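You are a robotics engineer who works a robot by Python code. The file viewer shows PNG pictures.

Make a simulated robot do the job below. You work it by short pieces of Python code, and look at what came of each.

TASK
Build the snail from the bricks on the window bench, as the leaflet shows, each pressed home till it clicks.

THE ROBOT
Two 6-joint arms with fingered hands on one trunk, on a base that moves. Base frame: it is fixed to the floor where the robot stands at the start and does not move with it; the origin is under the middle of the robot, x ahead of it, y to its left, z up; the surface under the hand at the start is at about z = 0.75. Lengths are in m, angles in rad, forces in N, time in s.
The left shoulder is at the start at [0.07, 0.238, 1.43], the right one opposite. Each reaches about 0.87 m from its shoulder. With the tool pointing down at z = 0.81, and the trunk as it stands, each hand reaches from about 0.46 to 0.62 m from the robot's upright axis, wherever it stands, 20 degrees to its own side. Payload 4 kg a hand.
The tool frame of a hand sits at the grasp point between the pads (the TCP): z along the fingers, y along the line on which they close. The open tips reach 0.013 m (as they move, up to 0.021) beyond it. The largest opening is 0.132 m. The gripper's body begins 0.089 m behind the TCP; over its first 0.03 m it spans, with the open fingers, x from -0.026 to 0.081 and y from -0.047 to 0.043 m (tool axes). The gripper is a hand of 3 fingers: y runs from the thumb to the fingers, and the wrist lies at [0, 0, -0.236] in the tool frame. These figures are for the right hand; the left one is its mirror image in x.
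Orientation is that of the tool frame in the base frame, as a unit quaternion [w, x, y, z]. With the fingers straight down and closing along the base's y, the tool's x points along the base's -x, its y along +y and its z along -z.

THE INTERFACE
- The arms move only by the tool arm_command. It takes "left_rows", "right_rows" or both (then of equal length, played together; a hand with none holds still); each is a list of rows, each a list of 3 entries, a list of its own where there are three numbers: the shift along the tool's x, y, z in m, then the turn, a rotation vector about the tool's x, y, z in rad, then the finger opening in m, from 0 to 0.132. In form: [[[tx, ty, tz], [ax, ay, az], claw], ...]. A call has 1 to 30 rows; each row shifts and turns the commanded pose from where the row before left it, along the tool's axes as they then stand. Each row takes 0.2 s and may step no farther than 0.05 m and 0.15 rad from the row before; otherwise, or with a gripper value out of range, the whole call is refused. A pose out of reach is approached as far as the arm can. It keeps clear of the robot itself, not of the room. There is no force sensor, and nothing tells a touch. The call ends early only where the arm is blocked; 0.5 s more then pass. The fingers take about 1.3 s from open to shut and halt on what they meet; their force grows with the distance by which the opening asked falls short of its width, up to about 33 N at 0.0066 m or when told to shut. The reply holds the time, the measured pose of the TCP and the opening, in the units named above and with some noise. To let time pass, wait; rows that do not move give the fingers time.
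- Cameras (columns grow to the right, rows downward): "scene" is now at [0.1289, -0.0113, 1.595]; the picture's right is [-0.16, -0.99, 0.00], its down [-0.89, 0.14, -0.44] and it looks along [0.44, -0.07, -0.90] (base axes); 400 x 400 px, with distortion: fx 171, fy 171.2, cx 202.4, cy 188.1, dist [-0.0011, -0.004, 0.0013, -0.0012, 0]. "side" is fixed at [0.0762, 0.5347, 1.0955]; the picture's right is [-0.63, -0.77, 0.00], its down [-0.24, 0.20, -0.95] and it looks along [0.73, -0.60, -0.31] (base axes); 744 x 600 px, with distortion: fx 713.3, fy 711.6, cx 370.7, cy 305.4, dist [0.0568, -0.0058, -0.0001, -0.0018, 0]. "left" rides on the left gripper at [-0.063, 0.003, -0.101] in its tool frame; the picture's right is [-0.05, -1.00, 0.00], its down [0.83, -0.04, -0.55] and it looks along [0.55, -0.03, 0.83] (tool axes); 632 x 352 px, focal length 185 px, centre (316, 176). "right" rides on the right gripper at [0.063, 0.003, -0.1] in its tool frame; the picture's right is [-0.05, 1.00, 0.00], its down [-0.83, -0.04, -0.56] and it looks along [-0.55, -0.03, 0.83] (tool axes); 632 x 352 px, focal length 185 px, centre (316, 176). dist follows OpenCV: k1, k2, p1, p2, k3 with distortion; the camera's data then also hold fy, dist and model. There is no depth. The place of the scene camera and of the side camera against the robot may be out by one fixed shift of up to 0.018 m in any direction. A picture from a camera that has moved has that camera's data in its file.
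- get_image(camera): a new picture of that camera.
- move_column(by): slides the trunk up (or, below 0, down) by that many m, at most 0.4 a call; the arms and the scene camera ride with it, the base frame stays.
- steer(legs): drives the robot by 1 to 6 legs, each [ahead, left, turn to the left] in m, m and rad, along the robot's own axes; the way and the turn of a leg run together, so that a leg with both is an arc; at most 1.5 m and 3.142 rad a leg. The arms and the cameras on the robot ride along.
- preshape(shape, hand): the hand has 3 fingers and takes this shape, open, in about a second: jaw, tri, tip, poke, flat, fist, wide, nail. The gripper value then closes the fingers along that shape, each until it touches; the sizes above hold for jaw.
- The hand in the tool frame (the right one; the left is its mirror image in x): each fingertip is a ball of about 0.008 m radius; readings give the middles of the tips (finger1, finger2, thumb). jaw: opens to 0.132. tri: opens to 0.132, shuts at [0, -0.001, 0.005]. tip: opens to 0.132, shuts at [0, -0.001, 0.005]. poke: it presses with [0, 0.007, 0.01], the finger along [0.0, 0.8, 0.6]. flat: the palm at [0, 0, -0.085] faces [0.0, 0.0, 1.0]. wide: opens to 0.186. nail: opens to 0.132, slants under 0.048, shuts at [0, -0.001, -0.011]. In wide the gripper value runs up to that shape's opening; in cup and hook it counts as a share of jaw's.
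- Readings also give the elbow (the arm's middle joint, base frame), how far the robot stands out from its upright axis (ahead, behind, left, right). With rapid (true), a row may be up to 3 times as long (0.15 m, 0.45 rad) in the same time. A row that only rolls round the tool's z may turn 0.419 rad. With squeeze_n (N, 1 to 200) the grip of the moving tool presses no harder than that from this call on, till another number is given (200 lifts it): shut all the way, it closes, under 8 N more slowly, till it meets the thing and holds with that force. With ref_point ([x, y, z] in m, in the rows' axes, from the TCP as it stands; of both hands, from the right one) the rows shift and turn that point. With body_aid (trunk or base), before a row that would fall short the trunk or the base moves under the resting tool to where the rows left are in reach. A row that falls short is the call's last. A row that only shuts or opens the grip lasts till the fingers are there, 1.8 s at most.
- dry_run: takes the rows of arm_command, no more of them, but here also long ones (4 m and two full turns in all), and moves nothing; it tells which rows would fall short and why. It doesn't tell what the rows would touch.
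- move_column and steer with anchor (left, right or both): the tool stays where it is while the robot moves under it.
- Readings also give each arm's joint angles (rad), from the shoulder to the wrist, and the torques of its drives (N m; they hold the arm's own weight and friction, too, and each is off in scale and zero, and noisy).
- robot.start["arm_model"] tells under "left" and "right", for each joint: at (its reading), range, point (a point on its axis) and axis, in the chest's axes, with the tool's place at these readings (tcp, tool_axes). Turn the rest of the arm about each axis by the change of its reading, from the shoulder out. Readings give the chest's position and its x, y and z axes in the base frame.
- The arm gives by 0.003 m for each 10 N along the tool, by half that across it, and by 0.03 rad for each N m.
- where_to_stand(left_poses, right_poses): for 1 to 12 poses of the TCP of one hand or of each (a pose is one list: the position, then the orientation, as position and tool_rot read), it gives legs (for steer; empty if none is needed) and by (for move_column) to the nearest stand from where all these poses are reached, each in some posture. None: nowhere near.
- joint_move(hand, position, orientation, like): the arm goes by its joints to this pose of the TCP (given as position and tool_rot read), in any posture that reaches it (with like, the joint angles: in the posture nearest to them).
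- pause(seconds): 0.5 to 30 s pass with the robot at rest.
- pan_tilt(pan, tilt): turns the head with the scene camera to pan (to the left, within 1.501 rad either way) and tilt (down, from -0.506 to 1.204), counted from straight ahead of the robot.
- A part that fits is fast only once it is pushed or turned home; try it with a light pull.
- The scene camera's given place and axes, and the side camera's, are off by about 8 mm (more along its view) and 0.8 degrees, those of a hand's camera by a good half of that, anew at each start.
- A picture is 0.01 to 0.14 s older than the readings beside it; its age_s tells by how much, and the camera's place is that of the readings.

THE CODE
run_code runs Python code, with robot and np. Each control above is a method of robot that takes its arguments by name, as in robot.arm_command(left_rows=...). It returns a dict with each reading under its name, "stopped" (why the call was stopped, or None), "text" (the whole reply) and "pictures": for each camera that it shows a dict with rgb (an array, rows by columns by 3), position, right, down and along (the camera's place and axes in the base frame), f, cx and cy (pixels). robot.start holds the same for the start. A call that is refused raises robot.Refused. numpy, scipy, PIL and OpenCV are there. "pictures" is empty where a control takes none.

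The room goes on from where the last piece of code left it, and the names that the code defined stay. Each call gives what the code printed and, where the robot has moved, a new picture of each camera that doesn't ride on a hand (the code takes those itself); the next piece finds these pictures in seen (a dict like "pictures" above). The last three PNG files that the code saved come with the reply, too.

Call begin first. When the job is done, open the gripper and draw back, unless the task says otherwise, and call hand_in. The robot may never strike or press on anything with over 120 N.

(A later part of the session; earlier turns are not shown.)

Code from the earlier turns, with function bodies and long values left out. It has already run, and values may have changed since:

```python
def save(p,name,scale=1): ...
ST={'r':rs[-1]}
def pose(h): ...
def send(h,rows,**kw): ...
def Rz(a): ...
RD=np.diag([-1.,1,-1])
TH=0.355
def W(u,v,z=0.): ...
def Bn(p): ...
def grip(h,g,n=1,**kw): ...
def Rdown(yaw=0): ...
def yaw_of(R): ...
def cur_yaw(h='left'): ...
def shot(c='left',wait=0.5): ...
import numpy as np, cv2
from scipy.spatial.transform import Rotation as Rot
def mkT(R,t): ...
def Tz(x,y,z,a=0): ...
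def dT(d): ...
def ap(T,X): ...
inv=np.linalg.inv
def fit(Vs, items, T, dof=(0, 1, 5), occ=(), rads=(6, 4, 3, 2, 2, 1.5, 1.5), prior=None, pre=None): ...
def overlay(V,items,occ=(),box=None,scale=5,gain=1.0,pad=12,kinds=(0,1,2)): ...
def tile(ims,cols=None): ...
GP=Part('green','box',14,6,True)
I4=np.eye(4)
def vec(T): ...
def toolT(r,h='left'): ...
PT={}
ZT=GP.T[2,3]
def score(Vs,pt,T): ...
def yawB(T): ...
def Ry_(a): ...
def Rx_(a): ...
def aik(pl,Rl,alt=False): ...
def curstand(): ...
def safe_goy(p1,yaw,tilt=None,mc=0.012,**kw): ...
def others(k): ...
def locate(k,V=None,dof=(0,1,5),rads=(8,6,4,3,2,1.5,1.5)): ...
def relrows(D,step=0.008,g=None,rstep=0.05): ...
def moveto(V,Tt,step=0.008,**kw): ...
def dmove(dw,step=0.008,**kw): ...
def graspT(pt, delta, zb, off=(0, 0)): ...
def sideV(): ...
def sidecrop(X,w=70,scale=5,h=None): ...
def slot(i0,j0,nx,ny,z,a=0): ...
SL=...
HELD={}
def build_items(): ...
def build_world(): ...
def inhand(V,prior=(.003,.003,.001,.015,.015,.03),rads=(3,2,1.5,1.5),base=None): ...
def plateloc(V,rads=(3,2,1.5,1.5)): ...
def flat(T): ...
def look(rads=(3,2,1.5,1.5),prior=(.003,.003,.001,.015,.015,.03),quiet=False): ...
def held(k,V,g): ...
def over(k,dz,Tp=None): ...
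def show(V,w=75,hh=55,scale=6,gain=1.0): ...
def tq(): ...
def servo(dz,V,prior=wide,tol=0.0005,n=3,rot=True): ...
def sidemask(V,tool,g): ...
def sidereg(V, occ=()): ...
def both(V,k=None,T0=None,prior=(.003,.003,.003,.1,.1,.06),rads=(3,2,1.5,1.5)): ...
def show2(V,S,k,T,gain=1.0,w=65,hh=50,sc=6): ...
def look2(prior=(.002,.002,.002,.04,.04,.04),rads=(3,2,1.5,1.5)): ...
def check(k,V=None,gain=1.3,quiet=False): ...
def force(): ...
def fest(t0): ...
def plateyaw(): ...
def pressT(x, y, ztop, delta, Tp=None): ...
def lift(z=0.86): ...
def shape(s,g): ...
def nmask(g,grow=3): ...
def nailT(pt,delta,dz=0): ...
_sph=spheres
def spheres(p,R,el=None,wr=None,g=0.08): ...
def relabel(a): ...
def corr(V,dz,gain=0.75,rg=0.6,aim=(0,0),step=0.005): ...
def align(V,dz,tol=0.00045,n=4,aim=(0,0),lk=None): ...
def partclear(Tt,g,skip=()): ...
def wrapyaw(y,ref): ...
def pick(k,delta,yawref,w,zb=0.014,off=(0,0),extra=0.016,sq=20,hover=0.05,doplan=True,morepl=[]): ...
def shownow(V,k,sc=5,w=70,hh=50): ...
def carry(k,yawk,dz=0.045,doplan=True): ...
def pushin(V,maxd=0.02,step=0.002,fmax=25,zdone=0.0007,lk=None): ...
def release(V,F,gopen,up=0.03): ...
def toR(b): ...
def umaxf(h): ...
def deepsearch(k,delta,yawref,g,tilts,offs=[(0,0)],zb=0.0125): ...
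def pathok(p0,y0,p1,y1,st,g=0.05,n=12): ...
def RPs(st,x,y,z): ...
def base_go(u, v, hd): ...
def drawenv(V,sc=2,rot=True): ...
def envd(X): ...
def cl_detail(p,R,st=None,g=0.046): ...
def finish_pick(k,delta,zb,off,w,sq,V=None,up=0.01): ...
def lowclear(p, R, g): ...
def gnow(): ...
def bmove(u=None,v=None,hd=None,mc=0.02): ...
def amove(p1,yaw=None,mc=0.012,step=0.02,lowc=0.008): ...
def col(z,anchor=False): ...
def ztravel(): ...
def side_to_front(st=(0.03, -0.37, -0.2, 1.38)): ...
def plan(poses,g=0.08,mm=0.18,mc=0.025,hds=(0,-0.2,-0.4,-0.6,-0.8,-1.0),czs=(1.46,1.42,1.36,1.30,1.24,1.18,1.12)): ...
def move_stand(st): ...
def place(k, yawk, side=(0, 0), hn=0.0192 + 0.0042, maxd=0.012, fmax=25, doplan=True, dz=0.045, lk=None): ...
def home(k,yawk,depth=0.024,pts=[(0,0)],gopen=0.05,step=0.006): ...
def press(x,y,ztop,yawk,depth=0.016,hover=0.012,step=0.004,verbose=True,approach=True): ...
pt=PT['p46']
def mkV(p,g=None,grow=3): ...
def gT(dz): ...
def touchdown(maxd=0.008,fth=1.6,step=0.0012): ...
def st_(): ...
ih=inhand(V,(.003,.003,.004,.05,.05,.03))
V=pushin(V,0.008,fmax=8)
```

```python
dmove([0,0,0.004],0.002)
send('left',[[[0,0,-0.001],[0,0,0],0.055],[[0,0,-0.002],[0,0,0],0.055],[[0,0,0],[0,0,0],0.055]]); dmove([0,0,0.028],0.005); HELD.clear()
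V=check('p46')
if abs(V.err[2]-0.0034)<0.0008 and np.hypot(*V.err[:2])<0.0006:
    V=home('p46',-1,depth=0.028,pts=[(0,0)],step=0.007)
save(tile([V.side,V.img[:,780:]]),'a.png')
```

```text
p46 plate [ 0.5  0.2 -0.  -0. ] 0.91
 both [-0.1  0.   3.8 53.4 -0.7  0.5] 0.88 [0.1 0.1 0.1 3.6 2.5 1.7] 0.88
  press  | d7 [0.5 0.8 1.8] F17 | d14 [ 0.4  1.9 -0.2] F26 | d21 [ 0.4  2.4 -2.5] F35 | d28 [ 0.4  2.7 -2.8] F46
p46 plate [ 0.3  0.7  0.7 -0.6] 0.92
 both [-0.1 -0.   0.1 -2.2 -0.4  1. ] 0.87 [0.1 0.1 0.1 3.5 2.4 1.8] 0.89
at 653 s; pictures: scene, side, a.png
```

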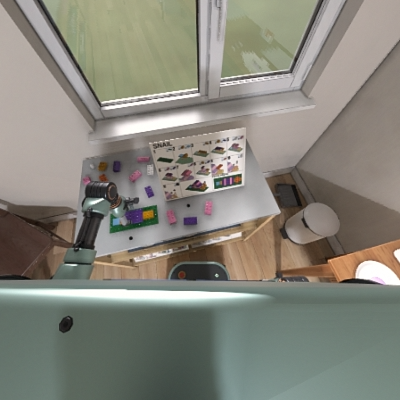

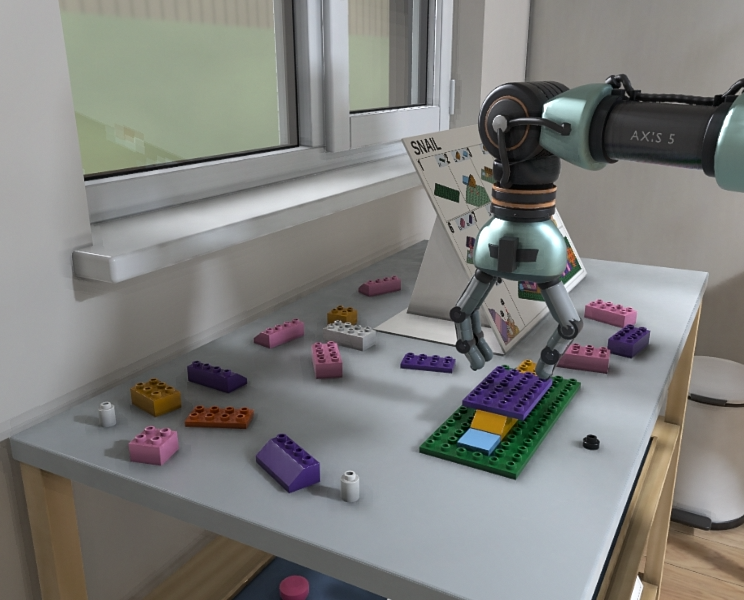

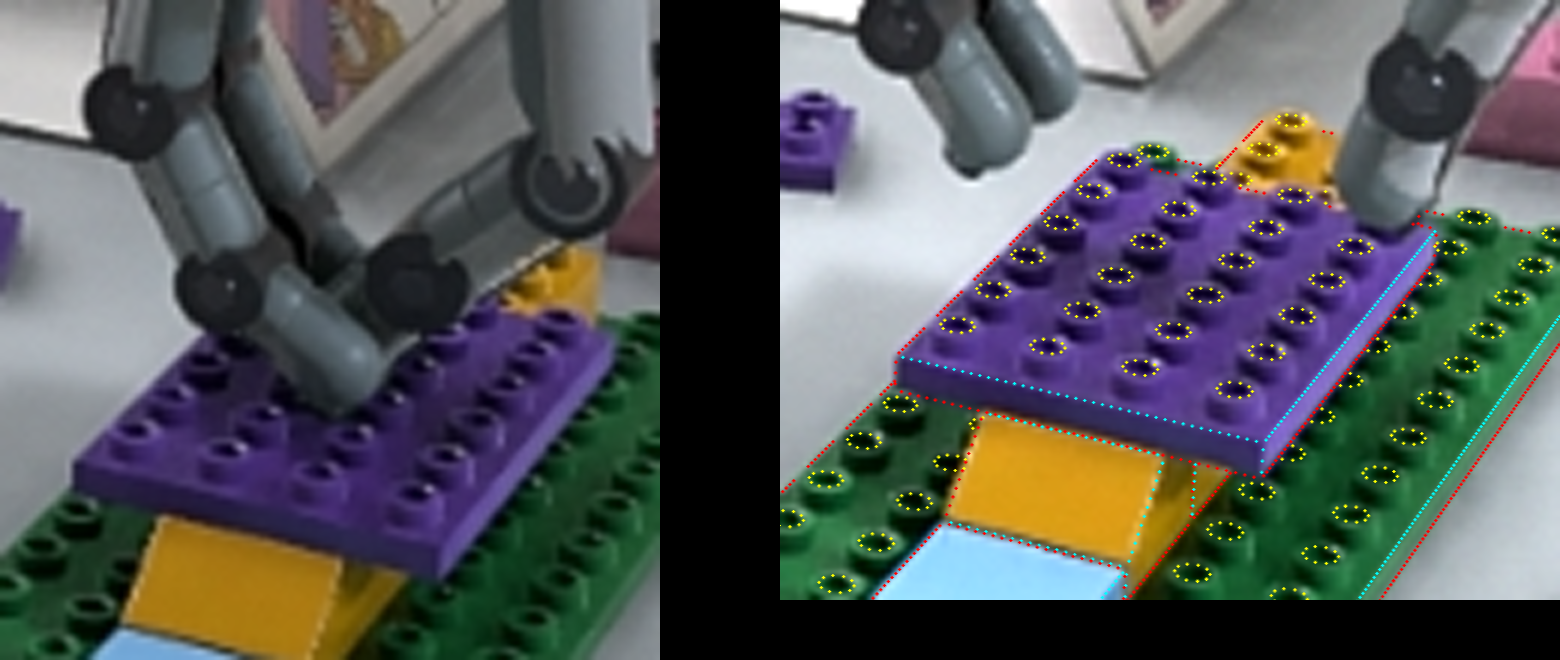

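```python
def armS(q,el,wr):
    ax=Ry_(q[0])@Rx_(q[1])@Ry_(q[3])@np.array([0,0,1.]); s=np.array([0.02,0.04,0.06,0.08,0.11,0.14,0.17,0.2,0.25])
    return np.r_[wr+s[:,None]*ax,[el]],np.array([0.045,0.043,0.043,0.043,0.037,0.037,0.048,0.049,0.053,0.075])
def cl2(p,R,st,g):
    cR=Rz(TH+st[2]); cp=W(st[0],st[1],st[3]); s=aik(cR.T@(p-cp),cR.T@R)
    if s is None: return None
    q,el,wr=s; X,r=armS(q,el,wr); a=(envd(Bn(X@cR.T+cp)).min(1)-r).min()
    m=min(q[0]+1.1,1.25-q[1],(q[3]-0.3)*0.6,2.8-abs(q[4]),2.007+q[5],-q[5]-0.3)
    return a,m,q
_s3=spheres
def handcl(p,R,g):
    X,r=_sph(p,R,g=g); return (envd(Bn(X))-r[:,None]).min(0)
def ds2(k,delta,g,tilts,off=(0,0),zb=0.012):
    pt=PT[k]
    for tl in tilts:
        Tg=graspT(pt,delta,zb,off); R=Rot.from_rotvec(Tg[:3,:3]@np.array(tl)).as_matrix()@Tg[:3,:3]; p=Tg[:3,3]+Tg[:3,2]*0.0048-R[:,2]*0.0048
        hc=np.minimum(handcl(p,R,g),handcl(p+[0,0,0.03],R,g)); best=(-1,)
        for hd in [-1.57,-1.5]:
            for v in np.arange(-0.56,0.0,0.02):
                for cz in np.arange(1.1,1.48,0.02):
                    st=(umaxf(hd)-0.01,v,hd,cz); o=[cl2(p+d,R,st,g) for d in(np.zeros(3),W(0,0.0,0.03),W(0,0.06,0.03))]
                    if any(x is None for x in o) or min(x[1] for x in o)<0.08: continue
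                    a=min(x[0] for x in o)
                    if a>best[0]: best=(round(float(a),3),np.round(st,3),o[0][2].round(2))
        print(tl,'lean',Bn(-R[:,2])[:2].round(2),'hand',hc.round(3),best)
ds2('ksb',0,0.076,[(0,0,0),(0,0.1,0),(0.1,0.05,0),(-0.1,0.1,0),(-0.1,0.2,0)],off=(0.002,0))
ds2('ksb',np.pi/2,0.046,[(0,0,0),(0,-0.3,0),(-0.15,-0.3,0),(-0.2,-0.5,0),(-0.3,-0.7,0)])
```

```text
(0, 0, 0) lean [0. 0.] hand [0.065 0.045 0.003 0.049] (0.036, array([ 0.105, -0.36 , -1.57 ,  1.38 ]), array([-0.45,  1.  ,  0.  ,  0.81,  1.5 , -0.86, -1.31]))
(0, 0.1, 0) lean [-0.09  0.04] hand [0.043 0.032 0.015 0.066] (0.03, array([ 0.105, -0.42 , -1.57 ,  1.4  ]), array([-0.67,  0.98,  0.  ,  0.9 ,  1.6 , -0.61, -1.34]))
(0.1, 0.05, 0) lean [-0.09 -0.07] hand [0.044 0.033 0.015 0.066] (0.029, array([ 0.105, -0.44 , -1.57 ,  1.4  ]), array([-0.65,  0.97,  0.  ,  0.89,  1.45, -0.7 , -1.23]))
(-0.1, 0.1, 0) lean [-0.05  0.13] hand [0.054 0.037 0.01  0.06 ] (0.033, array([ 0.105, -0.44 , -1.57 ,  1.4  ]), array([-0.71,  0.96,  0.  ,  0.81,  1.95, -0.59, -1.68]))
(-0.1, 0.2, 0) lean [-0.14  0.17] hand [0.033 0.025 0.021 0.068] (0.016, array([ 0.105, -0.38 , -1.57 ,  1.42 ]), array([-0.55,  0.9 ,  0.  ,  0.81,  1.65, -0.52, -1.48]))
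(0, 0, 0) lean [0. 0.] hand [ 0.067  0.046 -0.002  0.035] (0.042, array([ 0.105, -0.4  , -1.57 ,  1.38 ]), array([-0.59,  1.02,  0.  ,  0.84,  1.64, -0.79,  0.2 ]))
(0, -0.3, 0) lean [0.13 0.27] hand [ 0.097  0.051 -0.017  0.016] (0.036, array([ 0.105, -0.48 , -1.57 ,  1.36 ]), array([-0.7 ,  0.97,  0.  ,  0.52,  2.42, -0.94, -0.59]))
(-0.15, -0.3, 0) lean [-0.01  0.33] hand [ 0.065  0.043 -0.002  0.035] (0.034, array([ 0.105, -0.36 , -1.57 ,  1.38 ]), array([-0.62,  0.98,  0.  ,  0.78,  2.21, -0.64, -0.31]))
(-0.2, -0.5, 0) lean [0.03 0.51] hand [ 0.075  0.043 -0.006  0.033] (0.032, array([ 0.089,  0.   , -1.5  ,  1.16 ]), array([ 0.64,  0.89,  0.  ,  0.59,  1.11, -1.15,  0.24]))
(-0.3, -0.7, 0) lean [0.03 0.69] hand [ 0.081  0.04  -0.008  0.034] (0.018, array([ 0.089, -0.18 , -1.5  ,  1.32 ]), array([ 0.  ,  0.9 ,  0.  ,  0.47,  2.18, -0.85, -0.55]))
at 653 s; pictures: none, as the robot has not moved
```

```python
def spheres(p,R,el=None,wr=None,g=0.08):
    X,r=_s3(p,R,None,None,g)
    if el is not None:
        # forearm axis: the elbow point lies 0.03 off it; use the straight line, widening toward the elbow
        d=(el-wr)/np.linalg.norm(el-wr); s=np.array([0.02,0.04,0.06,0.08,0.11,0.14,0.17,0.2,0.25,0.29,0.317])
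        X=np.r_[X,wr+s[:,None]*d]; r=np.r_[r,np.array([0.045,0.043,0.043,0.043,0.037,0.037,0.048,0.049,0.053,0.06,0.05])+0.09*s]
    return X,r
def front_to_side(u=0.067,v=-0.05,yaw=-3.05):
    zt=ztravel(); lift(zt); c=curstand()
    col(max(1.44,1.44+zt-0.85),True) if c[3]<1.43 else None
    c=curstand(); amove(RPs(c,0.37,0.32,zt),-3.0+1.0+c[2])
    bmove(0.008,-0.2); bmove(hd=-1.0)
    amove(RPs(curstand(),0.25,0.55,zt),-2.7); amove(RPs(curstand(),0.16,0.66,0.85),yaw+0.57)
    bmove(0.008,-0.05); bmove(hd=-1.57); bmove(u,v); print('stand',curstand(),Bn(pose('left')[0]),cur_yaw())
front_to_side()
```

```text
base [ 0.0099 -0.1998 -0.21  ]
base [ 0.0103 -0.2009 -1.013 ]
base [ 0.0053 -0.0522 -1.011 ]
base [ 0.0067 -0.0474 -1.583 ]
base [ 0.0685 -0.0515 -1.576 ]
stand [ 0.0685 -0.0515 -1.576   1.4374] [ 0.7308 -0.2175  0.8479] -3.0425433255457257
at 672 s; pictures: scene, side
```

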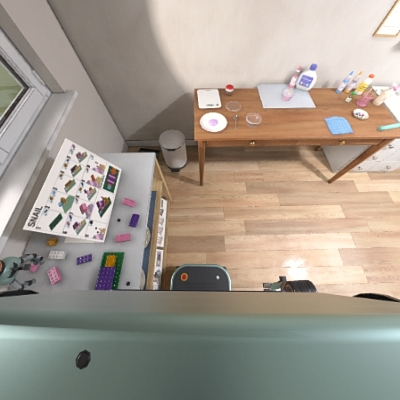

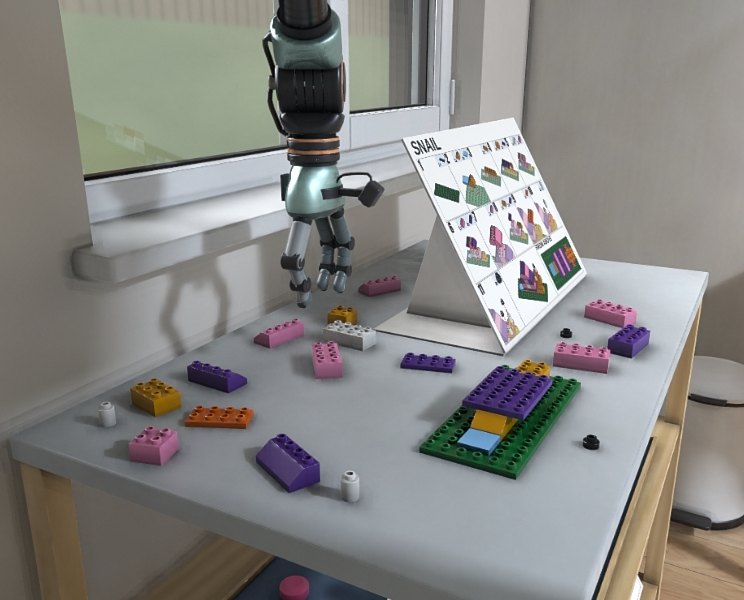

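```python
def into_gap():
    amove(W(0.735,Bn(pose('left')[0])[1],0.82),-3.05,step=0.012); bmove(0.067,-0.116); amove(W(0.748,-0.268,0.82),-3.05,step=0.01); col(1.41,True); bmove(0.103,-0.116)
into_gap()
pt=PT['ksb']; Tg=graspT(pt,0,0.0095,(0.002,0)); tl=Tg[:3,:3]@np.array([0,0.09,0]); Rg=Rot.from_rotvec(tl).as_matrix()@Tg[:3,:3]; ywg=wrapyaw(yawB(pt.T),-3.6)
col(1.395,True)
safe_goy(W(0.80,-0.268,0.808),ywg,tilt=tl,step=0.008); grip('left',0.076)
p,R=pose('left'); c=curstand(); print(Bn(p),c,Bn(Tg[:3,3]))
for dv in [0,-0.06,-0.12,-0.18,-0.24]: print(dv,handcl(p+W(0,dv),R,0.076).round(3),cl2(p+W(0,dv),R,c+[0,dv,0,0],0.076)[:2],lowclear(p+W(0,dv),R,0.076))
for vb in [-0.34,-0.36,-0.38,-0.40]: print(vb,[np.round(cl2(Tg[:3,3]+[0,0,dz],Rg,(c[0],vb,c[2],c[3]),0.076)[:2],3) for dz in (0,0.02,0.042)])
```

```text
base [ 0.0631 -0.1146 -1.582 ]
STOPPED: stopped in leg 1: the robot was blocked (the scanner: something stands in the base's way); the commanded pose is now the measured one
base [ 0.1012 -0.117  -1.578 ]
[ 0.7993 -0.2674  0.8073] [ 0.1012 -0.117  -1.578   1.3981] [ 0.8113 -0.5096  0.7651]
0 [0.076 0.092 0.029 0.077] (np.float64(0.0899298930270294), np.float64(0.11138008079114514)) 0.0196
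-0.06 [0.043 0.05  0.029 0.077] (np.float64(0.05315654675934363), np.float64(0.11138008079114581)) 0.0193
-0.12 [0.038 0.05  0.029 0.077] (np.float64(0.043985519692936334), np.float64(0.11138008079114514)) 0.0291
-0.18 [0.038 0.034 0.029 0.077] (np.float64(0.043985519692936334), np.float64(0.11138008079114514)) 0.0236
-0.24 [0.038 0.034 0.029 0.077] (np.float64(0.04398551969293614), np.float64(0.11138008079114581)) 0.0221
-0.34 [array([0.02 , 0.285]), array([0.034, 0.245]), array([0.052, 0.154])]
-0.36 [array([0.021, 0.302]), array([0.038, 0.228]), array([0.053, 0.132])]
-0.38 [array([0.024, 0.292]), array([0.041, 0.215]), array([0.054, 0.115])]
-0.4 [array([0.027, 0.284]), array([0.043, 0.207]), array([0.054, 0.104])]
at 685 s; pictures: scene, side
```

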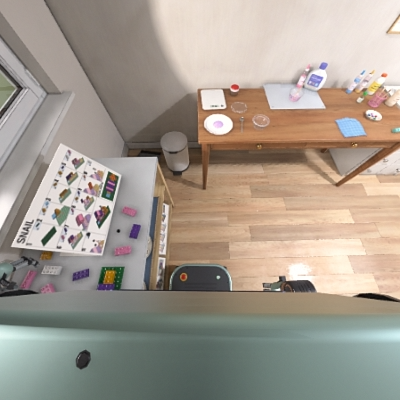

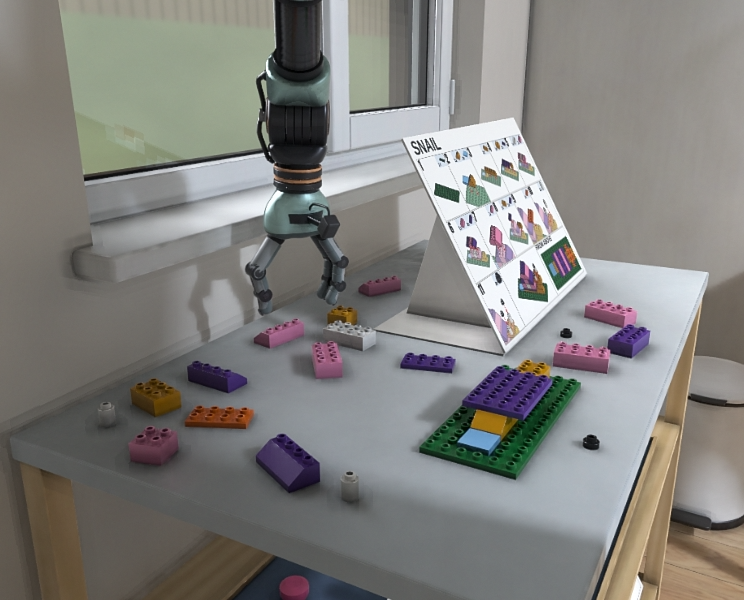

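```python
bmove(0.098,-0.24); print(Bn(pose('left')[0]))
bmove(0.098,-0.36); print(Bn(pose('left')[0]),curstand())
V=locate('ksb'); Tg=graspT(pt,0,0.0095,(0.002,0)); c=curstand()
print([np.round(cl2(Tg[:3,3]+[0,0,dz],Rg,c,0.076)[:2],3) for dz in (0,0.02,0.042)],handcl(Tg[:3,3],Rg,0.076))
S=sideV(); save(tile([cv2.resize(S.p['rgb'][20:340,250:520],None,fx=2.5,fy=2.5,interpolation=cv2.INTER_CUBIC),overlay(V,[(pt,pt.T)],box=[200,60,420,240],scale=4,gain=1.5)]),'a.png')
```

```text
base [ 0.0983 -0.2435 -1.579 ]
[ 0.7972 -0.3886  0.8074]
base [ 0.0942 -0.3529 -1.577 ]
[ 0.7975 -0.5058  0.8072] [ 0.0942 -0.3529 -1.577   1.3968]
ksb moved [0.5 0.8 0.  0.  0.  1.8] 318 0.95 0.18
[array([0.021, 0.269]), array([0.03, 0.24]), array([0.049, 0.148])] [0.0453 0.0322 0.0145 0.0662]
at 689 s; pictures: scene, side, a.png
```

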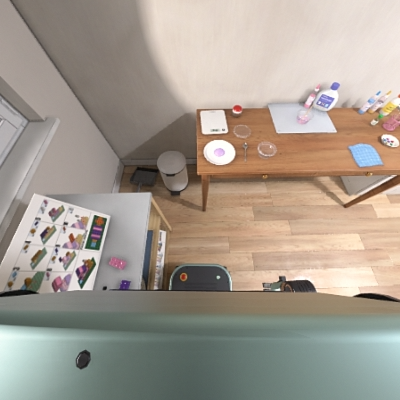

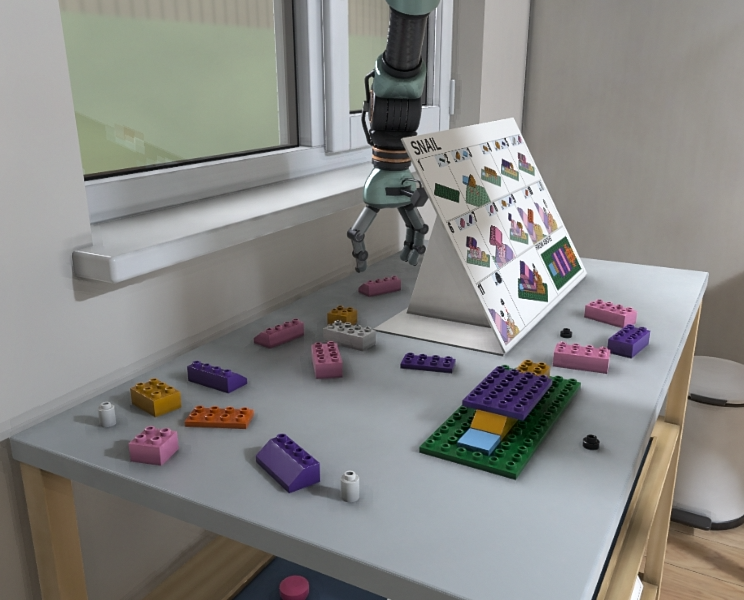

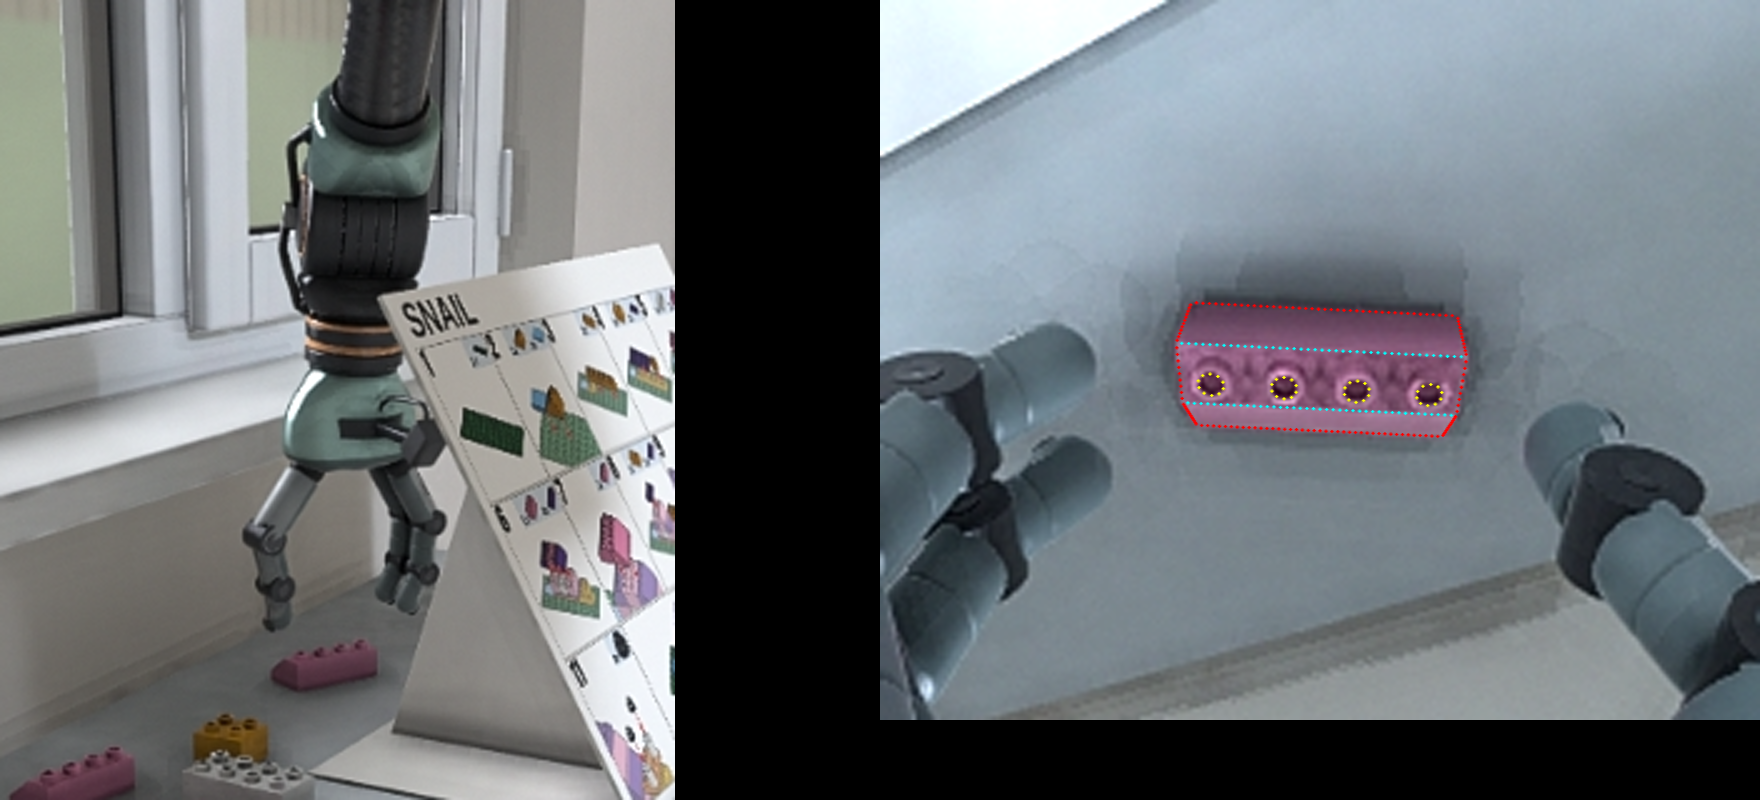

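```python
TILT=[0,0,0]
def graspT(pt,delta,zb,off=(0,0)):
    return pt.T@mkT(Rz(delta)@RD,[off[0],off[1],zb])@dT([0,0,0]+list(TILT))@Tz(0,0,-0.0048)
TILT=[0,0.085,0]
moveto(V,Tz(0,0,0.028)@graspT(pt,0,0.0093,(0.0025,0)),step=0.005)
V=finish_pick('ksb',0,0.0093,(0.0025,0),0.064,8); TILT=[0,0,0]
send('left',[[[0,0,0],[0,0,0],0.0]]*15); V=mkV(shot(),HELD['g']); print(inhand(V,(.003,.003,.002,.05,.05,.03)),ST['r']['left_grip_width'])
save(shownow(V,'ksb',w=80),'a.png')
```

```text
ksb moved [-0.8 -1.4  0.   0.   0.   1.8] 318 0.92 0.17
ksb moved [ 0.8  0.1  0.   0.   0.  -1.2] 318 0.94 0.26
ksb moved [ 0.2 -0.3  0.   0.   0.   1.1] 309 0.95 0.25
  grasp err [ 0.3  0.   0.4  2.7 -1.5 -1.1]
ksb moved [-0.1 -0.4  0.   0.   0.   4.5] 249 0.92 0.25
  width 0.0593 0.0589 inhand [ 0.6  0.2  0.9  2.1 10.  -1.2] 0.94
(array([ 0.6818,  0.1895,  1.1014,  3.4088,  9.9061, -1.6803]), 0.94, 0.14) 0.0589
at 702 s; pictures: scene, side, a.png
```

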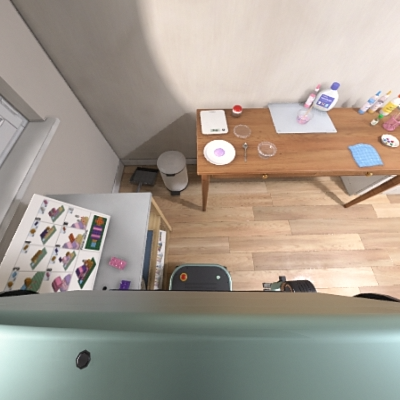

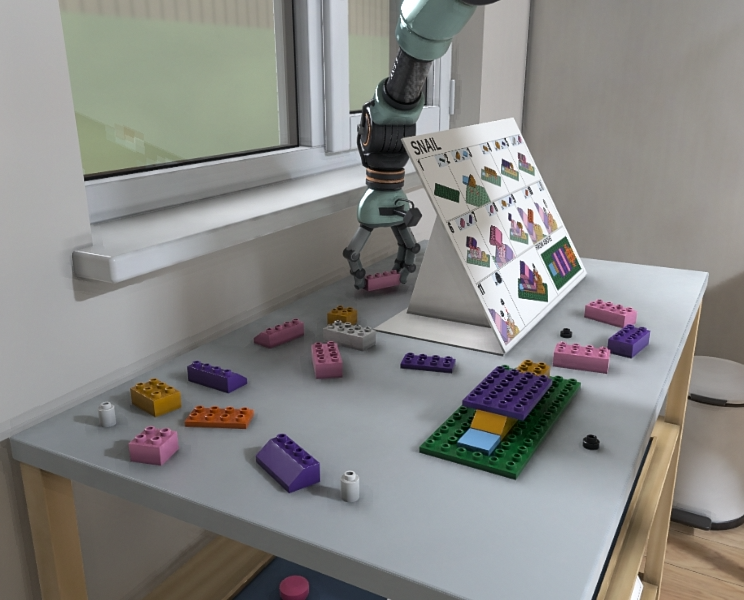

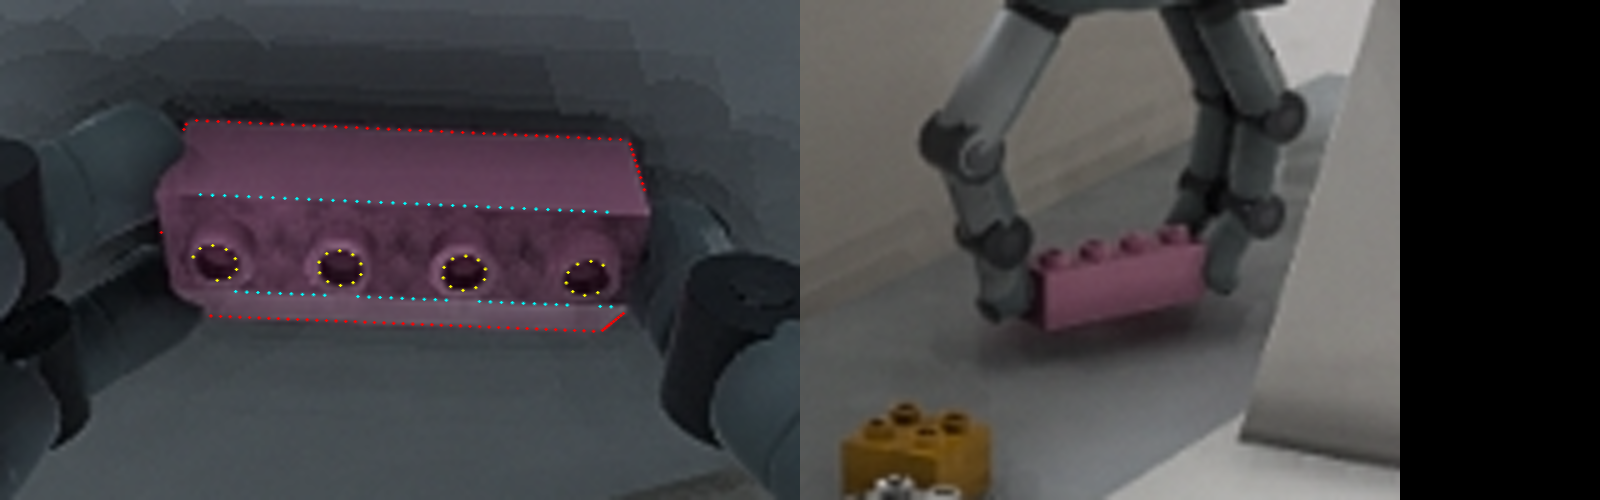

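```python
p=Bn(pose('left')[0]); safe_goy(W(0.808,p[1],0.795),ywg,tilt=tl,step=0.006,mc=0.005); safe_goy(W(0.799,p[1],0.81),ywg,tilt=tl,step=0.006,mc=0.005)
bmove(0.095,-0.24,mc=0.012); bmove(0.09,-0.116,mc=0.012); bmove(0.06,-0.03)
col(1.43,True)
def putdown(u,v,yaw,gopen,ztop=0.81):
    k=HELD['k']; pt=PT[k]
    Tp=mkT(Rdown(yaw),[0,0,0])@HELD['T']; Tp=Tz(*W(u,v,ZT),np.arctan2(Tp[1,0],Tp[0,0])); Tt=Tp@inv(HELD['T'])
    tl=Rot.from_matrix(Tt[:3,:3]@Rdown(yaw).T).as_rotvec()
    print(pathok(pose('left')[0],cur_yaw(),np.r_[Tt[:2,3],ztop],yaw,curstand()),partclear(Tt,gopen))
    safe_goy(np.r_[Tt[:2,3],ztop],yaw,tilt=tl,step=0.015); safe_goy(Tt[:3,3]+[0,0,0.004],yaw,tilt=tl,step=0.008)
    touchdown(fth=1.8,maxd=0.009,step=0.0015)
    pt.T=flat(toolT(ST['r'])@HELD['T']); HELD.clear(); grip('left',gopen); dmove([0,0,0.035],0.008)
    return locate(k)
V=putdown(0.63,-0.165,-np.pi,0.076); print(Bn(pt.T[:3,3]),yawB(pt.T))
```

```text
base [ 0.0971 -0.2417 -1.583 ]
base [ 0.0871 -0.1186 -1.58  ]
base [ 0.0609 -0.0276 -1.574 ]
(0.2, 0.053, 1.07) (0.0242, 'p24')
   touch 1.5 14.6 -0.5
   touch 3.0 14.2 0.3
   touch 4.5 14.0 4.0
ksb moved [-2.5 -2.5  0.   0.   0.  -4.9] 318 0.92 0.3
[ 0.6326 -0.1636  0.7508] 3.1396205985413452
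at 722 s; pictures: scene, side
```

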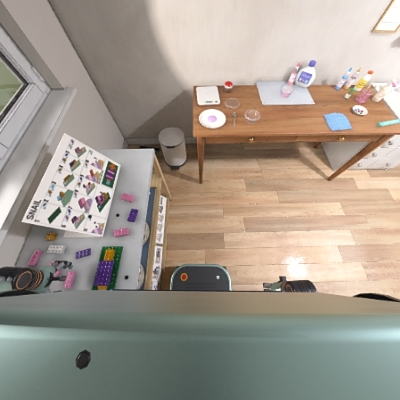

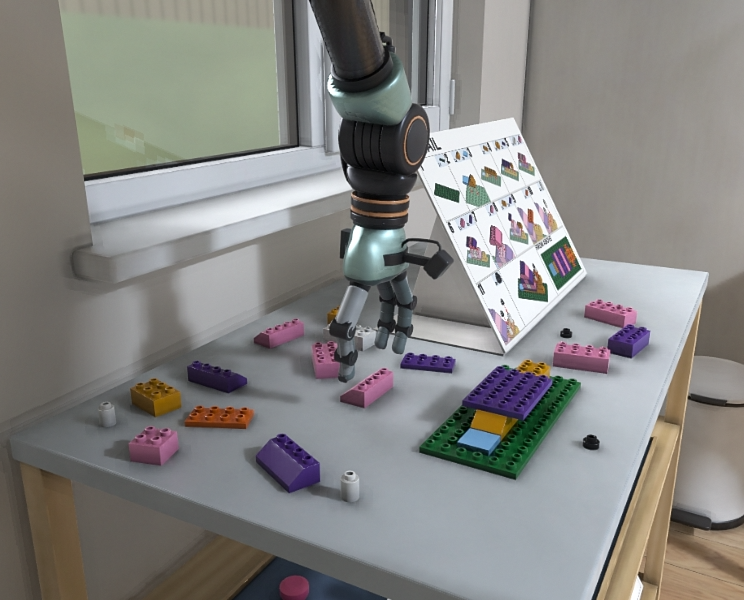

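```python
pt=PT['y2']; ywg=wrapyaw(yawB(pt.T)+np.pi,-3.1)
grip('left',0.043); amove(W(0.70,-0.18,0.82),ywg,step=0.012)
bmove(0.06,-0.116); amove(W(0.748,-0.268,0.82),ywg,step=0.012); col(1.41,True); bmove(0.094,-0.116); bmove(0.094,-0.17)
Tg=graspT(pt,np.pi,0.0135); print(partclear(Tg,0.043,['y2']),cl2(Tg[:3,3],Tg[:3,:3],curstand(),0.043),handcl(Tg[:3,3],Tg[:3,:3],0.043))
amove(Tg[:3,3]+[0,0,0.036],ywg,step=0.008)
V=finish_pick('y2',np.pi,0.0135,(0,0),0.032,20)
save(shownow(V,'y2'),'a.png')
```

```text
goy err [-0.0013 -0.0032 -0.0028] [ 0.0035  0.0027 -0.0056]
base [ 0.0607 -0.1188 -1.576 ]
base [ 0.0918 -0.1172 -1.578 ]
base [ 0.095  -0.1677 -1.574 ]
(0.007, 'w4') (np.float64(0.024272777168676193), np.float64(0.2577232251453997), array([-0.2838,  0.893 ,  0.    ,  0.7295,  1.3165, -0.8847, -0.8052])) [0.0329 0.0432 0.0326 0.0805]
y2 moved [ 0.9 -0.3  0.   0.   0.   1.4] 212 0.98 0.15
y2 moved [ 0.4 -0.3  0.   0.   0.   2.1] 206 0.97 0.21
y2 moved [ 0.1  0.2  0.   0.   0.  -0.4] 206 0.96 0.19
  grasp err [-0.2 -0.6  0.   2.2  1.5 -5.2]
y2 moved [  0.1  -0.7   0.    0.    0.  -12.5] 161 0.94 0.24
  width 0.0286 0.0286 inhand [-0.5  0.2  0.7 14.2  9.1  4.8] 0.94
at 742 s; pictures: scene, side, a.png
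```

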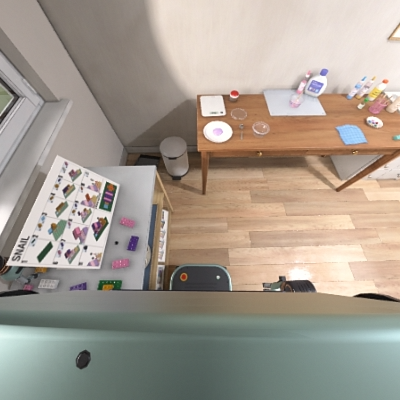

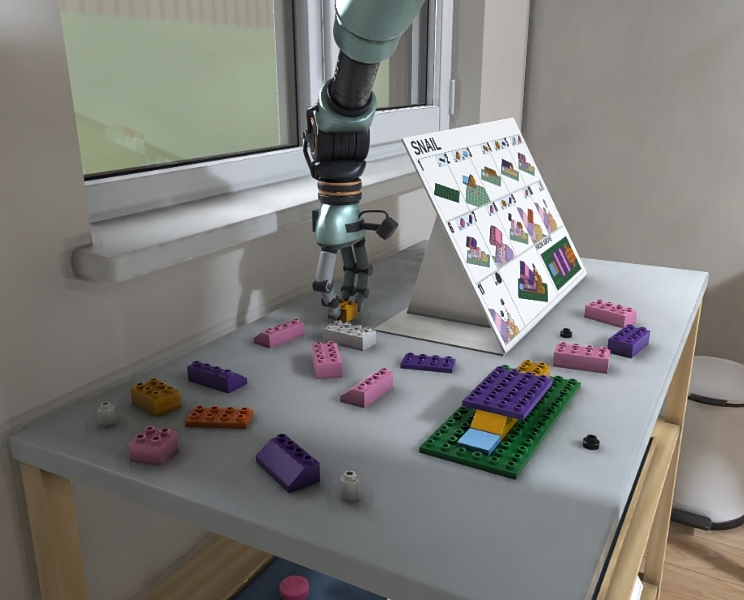

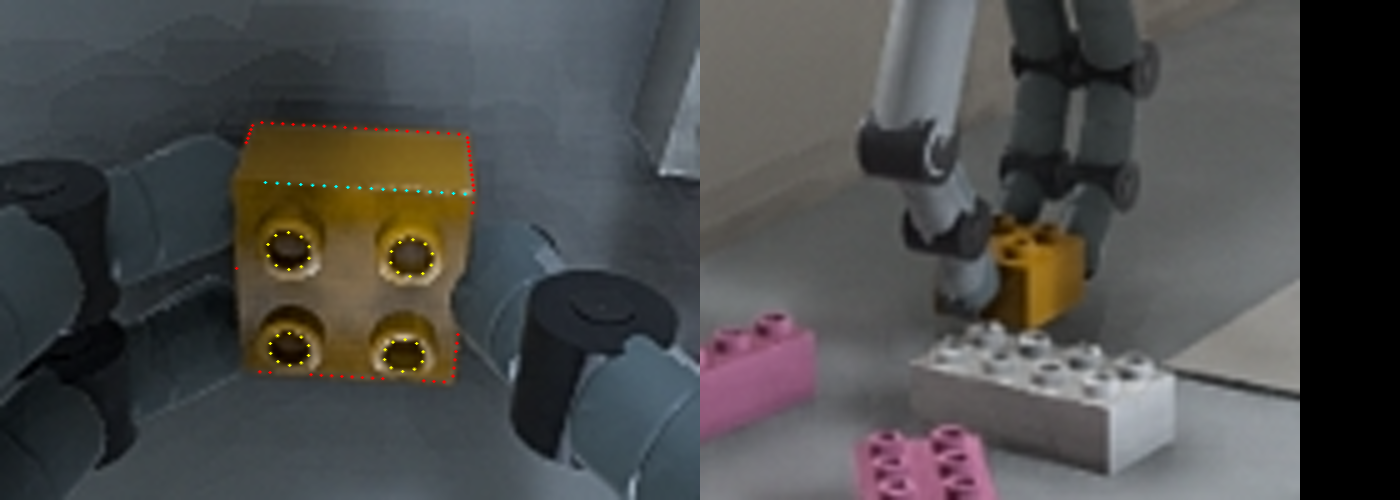

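```python
amove(W(0.781,-0.34,0.812),step=0.008,lowc=0.0); amove(W(0.778,-0.32,0.82),step=0.008)
bmove(0.09,-0.116); bmove(0.062,-0.116)
side_to_front((-0.005,-0.42,-0.2,1.38))
V=place('y2',-1,maxd=0.016,fmax=16)
save(show2(V,V.S,'y2',PT['y2'].T,1.3,w=70,hh=55,sc=5),'a.png')
```

```text
base [ 0.088  -0.1197 -1.581 ]
base [ 0.0625 -0.1152 -1.581 ]
base [ 0.0089 -0.1154 -1.579 ]
base [ 0.007  -0.0491 -1.581 ]
base [ 0.0047 -0.0438 -0.997 ]
base [ 0.011  -0.2025 -1.005 ]
base [ 0.0118 -0.2009 -0.203 ]
base [-0.0042 -0.4246 -0.199 ]
stand [-0.0042 -0.4246 -0.199   1.3811] [ 0.419  -0.1798  0.8488] -2.195205742701317
carry yaw -1.558 clear (0.0073, 'y4b')
(array([-0.0042, -0.4246, -0.199 ,  1.3811]), np.float64(0.17046816333390483), np.float64(0.0649993479677335))
 both [-0.3 -1.7 45.3  0.3 -2.5  6.4] 0.43 [ 0.4  0.4  0.5 20.6 17.2 15.4] 0.84
    plate [-0.3  0.8  0.3 -0.5] 0.8 inhand [ 0.6 -0.7  1.2 -4.7 -5.1 12.1] tq [ 9.38 -0.92  6.02] 0.0
 both [ 3.9  3.  24.4 -8.2  3.1 -4.8] 0.39 [ 0.4  0.4  0.3 21.8 19.7 17.2] 0.84
    plate [-0.2  0.   0.6  1.4] 0.8 inhand [  0.5  -1.8   1.1 -25.9  -6.5   1.7] tq [-1.7   1.08 -1.89] 0.0
 both [ -1.7  -4.8  -4.  -17.9 -13.5 -19.4] 0.29 [ 1.   0.6  1.2 29.4 25.  23.6] 0.26
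    plate [-2.3 -0.3 -0.8  4.4] 0.25 inhand [  1.   -2.4   1.4 -27.2 -10.3  -8.2] tq [ 9.24 -0.39  6.37] 0.0
 both [  0.3  -4.1   3.8 -26.1 -12.8 -45.2] 0.34 [ 0.6  0.4  0.3 22.3 24.  21.1] 0.25
    plate [0.5 0.9 0.1 2. ] 0.22 inhand [  1.   -4.    0.9 -41.4 -21.2 -40.9] tq [ 9.32 -0.32  5.88] 0.0
 both [  1.8  -4.1   7.5 -11.8  -9.4 -66.1] 0.25 [ 0.7  0.5  0.7 26.2 25.7 22.6] 0.24
    plate [-0.   0.8 -0.1  7.8] 0.23 inhand [  1.3  -5.8   1.3 -44.  -20.7 -80.5] tq [ 9.35 -0.84  5.86] 0.0
 both [  0.5  -2.    3.5 -11.4 -10.6  -8.1] 0.26 [ 0.7  0.5  0.4 23.6 26.6 20.2] 0.23
    plate [-0.9  0.1  0.2  2.4] 0.22 inhand [ -0.1  -6.2  -0.7 -54.5 -24.5 -64.6] tq [ 9.29 -0.94  6.04] 0.0
 both [ -0.7  -1.2   4.4  -0.2  18.6 -13.3] 0.16 [ 0.8  0.6  0.7 30.4 28.4 20.8] 0.23
    plate [ 1.5  0.1  2.1 -7.2] 0.22 inhand [  1.   -7.6  -0.3 -58.3 -11.  -77.1] tq [ 9.18 -0.06  5.83] 0.0
 both [ -4.8  -1.8   2.8  -3.2  41.1 -35.5] 0.2 [ 0.8  0.6  0.9 29.6 26.5 19.2] 0.25
    plate [ 3.5 -0.7  2.7  1.8] 0.21 inhand [  0.8  -8.6   1.  -59.2   1.9 -99. ] tq [ 8.75 -0.83  6.3 ] 0.0
    d 2 F 0.1
 both [ -8.4  -2.7   1.6   1.2  40.4 -20.9] 0.2 [ 1.1  0.6  1.3 31.4 29.1 18.7] 0.22
    plate [ 3.3 -0.2  2.7 -1.4] 0.21 inhand [  0.9  -9.1   1.1 -52.3  11.7 -84.3] tq [ 8.95 -0.52  6.31] 0.0
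    d 4 F -0.3
 both [-11.5  -1.4  -1.9   3.2  62.2 -11.3] 0.2 [ 1.   0.6  1.3 31.6 27.5 18.9] 0.23
    plate [ 4.5 -0.6  3.8 -4.1] 0.2 inhand [  0.9  -9.1   1.5 -52.2  21.7 -80.8] tq [ 9.08 -1.02  6.7 ] 0.0
    d 6 F -0.9
at 784 s; pictures: scene, side, a.png
```

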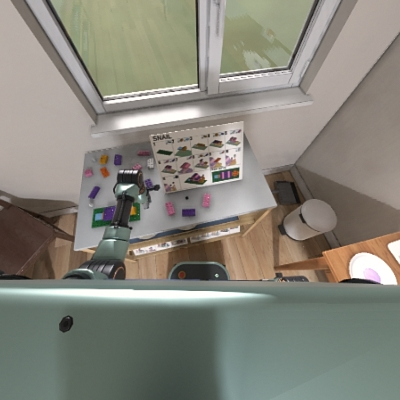

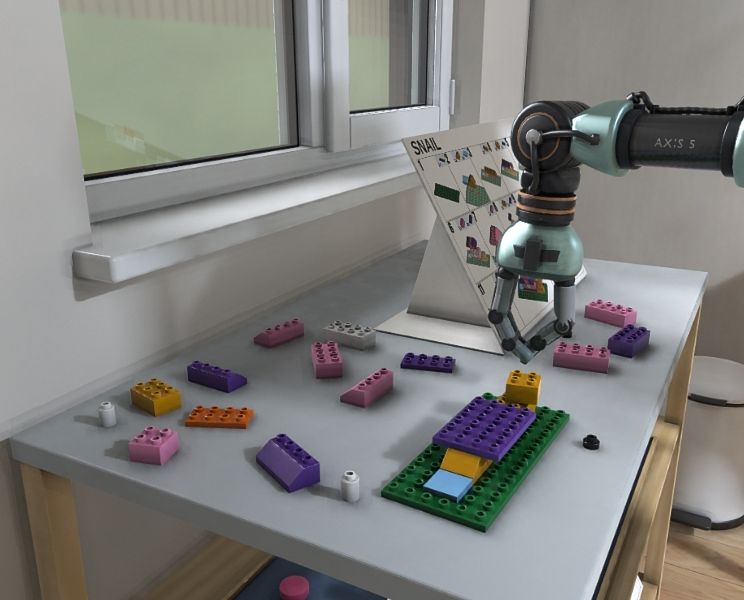

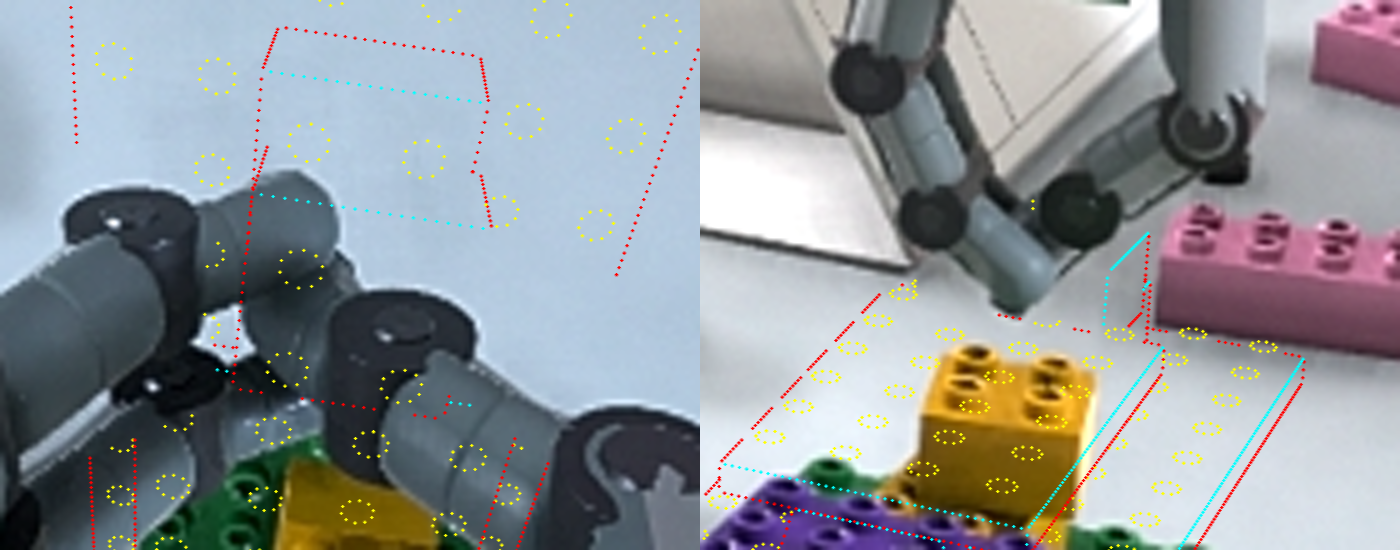

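```python
HELD.clear(); dmove([0,0,0.035],0.008); grip('left',0.09)
S=sideV(); a=S.bp(381,494,ZT+0.003); b=S.bp(484,530,ZT+0.003); c_=S.bp(569,414,ZT+0.0064)
ex=(c_-b); ex[2]=0; ex/=np.linalg.norm(ex); ctr=(a+c_)/2
T0=Tz(ctr[0],ctr[1],ZT,np.arctan2(ex[1],ex[0]))
T,info=fit([S],build_items(),T0,rads=(8,5,3,2,1.5)); print(Bn(GP.T[:3,3]),Bn(T[:3,3]),yawB(T),info['inl']); GP.T=flat(T)
PT['y2'].T=GP.T@SL['y2']@Tz(0,0,0.004)
p=ap(GP.T,np.array([[0.07,0,0.105]]))[0]; safe_goy(p,plateyaw())
V=mkV(shot()); V.Tp,info=plateloc(V,(5,3,2,1.5)); GP.T=flat(V.Tp); print(info['inl'])
S=sidereg(V); pt=PT['y2']; best=[]
for a in [-0.3,-0.15,0,0.15,0.3]:
  for dx in [-0.006,0,0.006]:
    T,info=fit([V,S],[(pt,I4)],V.Tp@SL['y2']@Tz(dx,0,0.004,a),dof=range(6),rads=(6,4,3,2,1.5),prior=[.005,.005,.003,.05,.05,.2]); best.append((score([V,S],pt,T),T))
s,T=max(best,key=lambda a:a[0]); pt.T=T; print(s,vec(inv(V.Tp@SL['y2'])@T)*1000)
save(show2(V,S,'y2',T,1.2,w=80,hh=60,sc=5),'a.png')
for k in ['p46','y4b','tile']: check(k,V)
```

```text
[ 0.4763 -0.201   0.7508] [ 0.4675 -0.1073  0.7508] -1.5884287145631424 0.86
0.86
0.49730592807213686 [  5.7043  -4.0865   0.9621  40.2672 -12.4966 257.9815]
p46 plate [-0.1  0.   1.1 -0. ] 0.84
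 both [-0.1 -0.1  0.1 -1.2  0.  -0.5] 0.91 [0.1 0.1 0.1 3.2 2.3 2.1] 0.86
y4b plate [ 0.  -0.   1.2 -0.3] 0.89
 both [  0.2   0.1   0.   -7.7 -13.3  -7.5] 0.53 [ 0.3  0.4  0.3 18.4 14.4  8.8] 0.88
tile plate [ 0.1 -0.   1.2  0.3] 0.86
 both [-0.2 -0.   0.1  7.4 -3.9  0.3] 0.97 [ 0.3  0.2  0.2 12.5 10.  12. ] 0.86
at 788 s; pictures: scene, side, a.png
```

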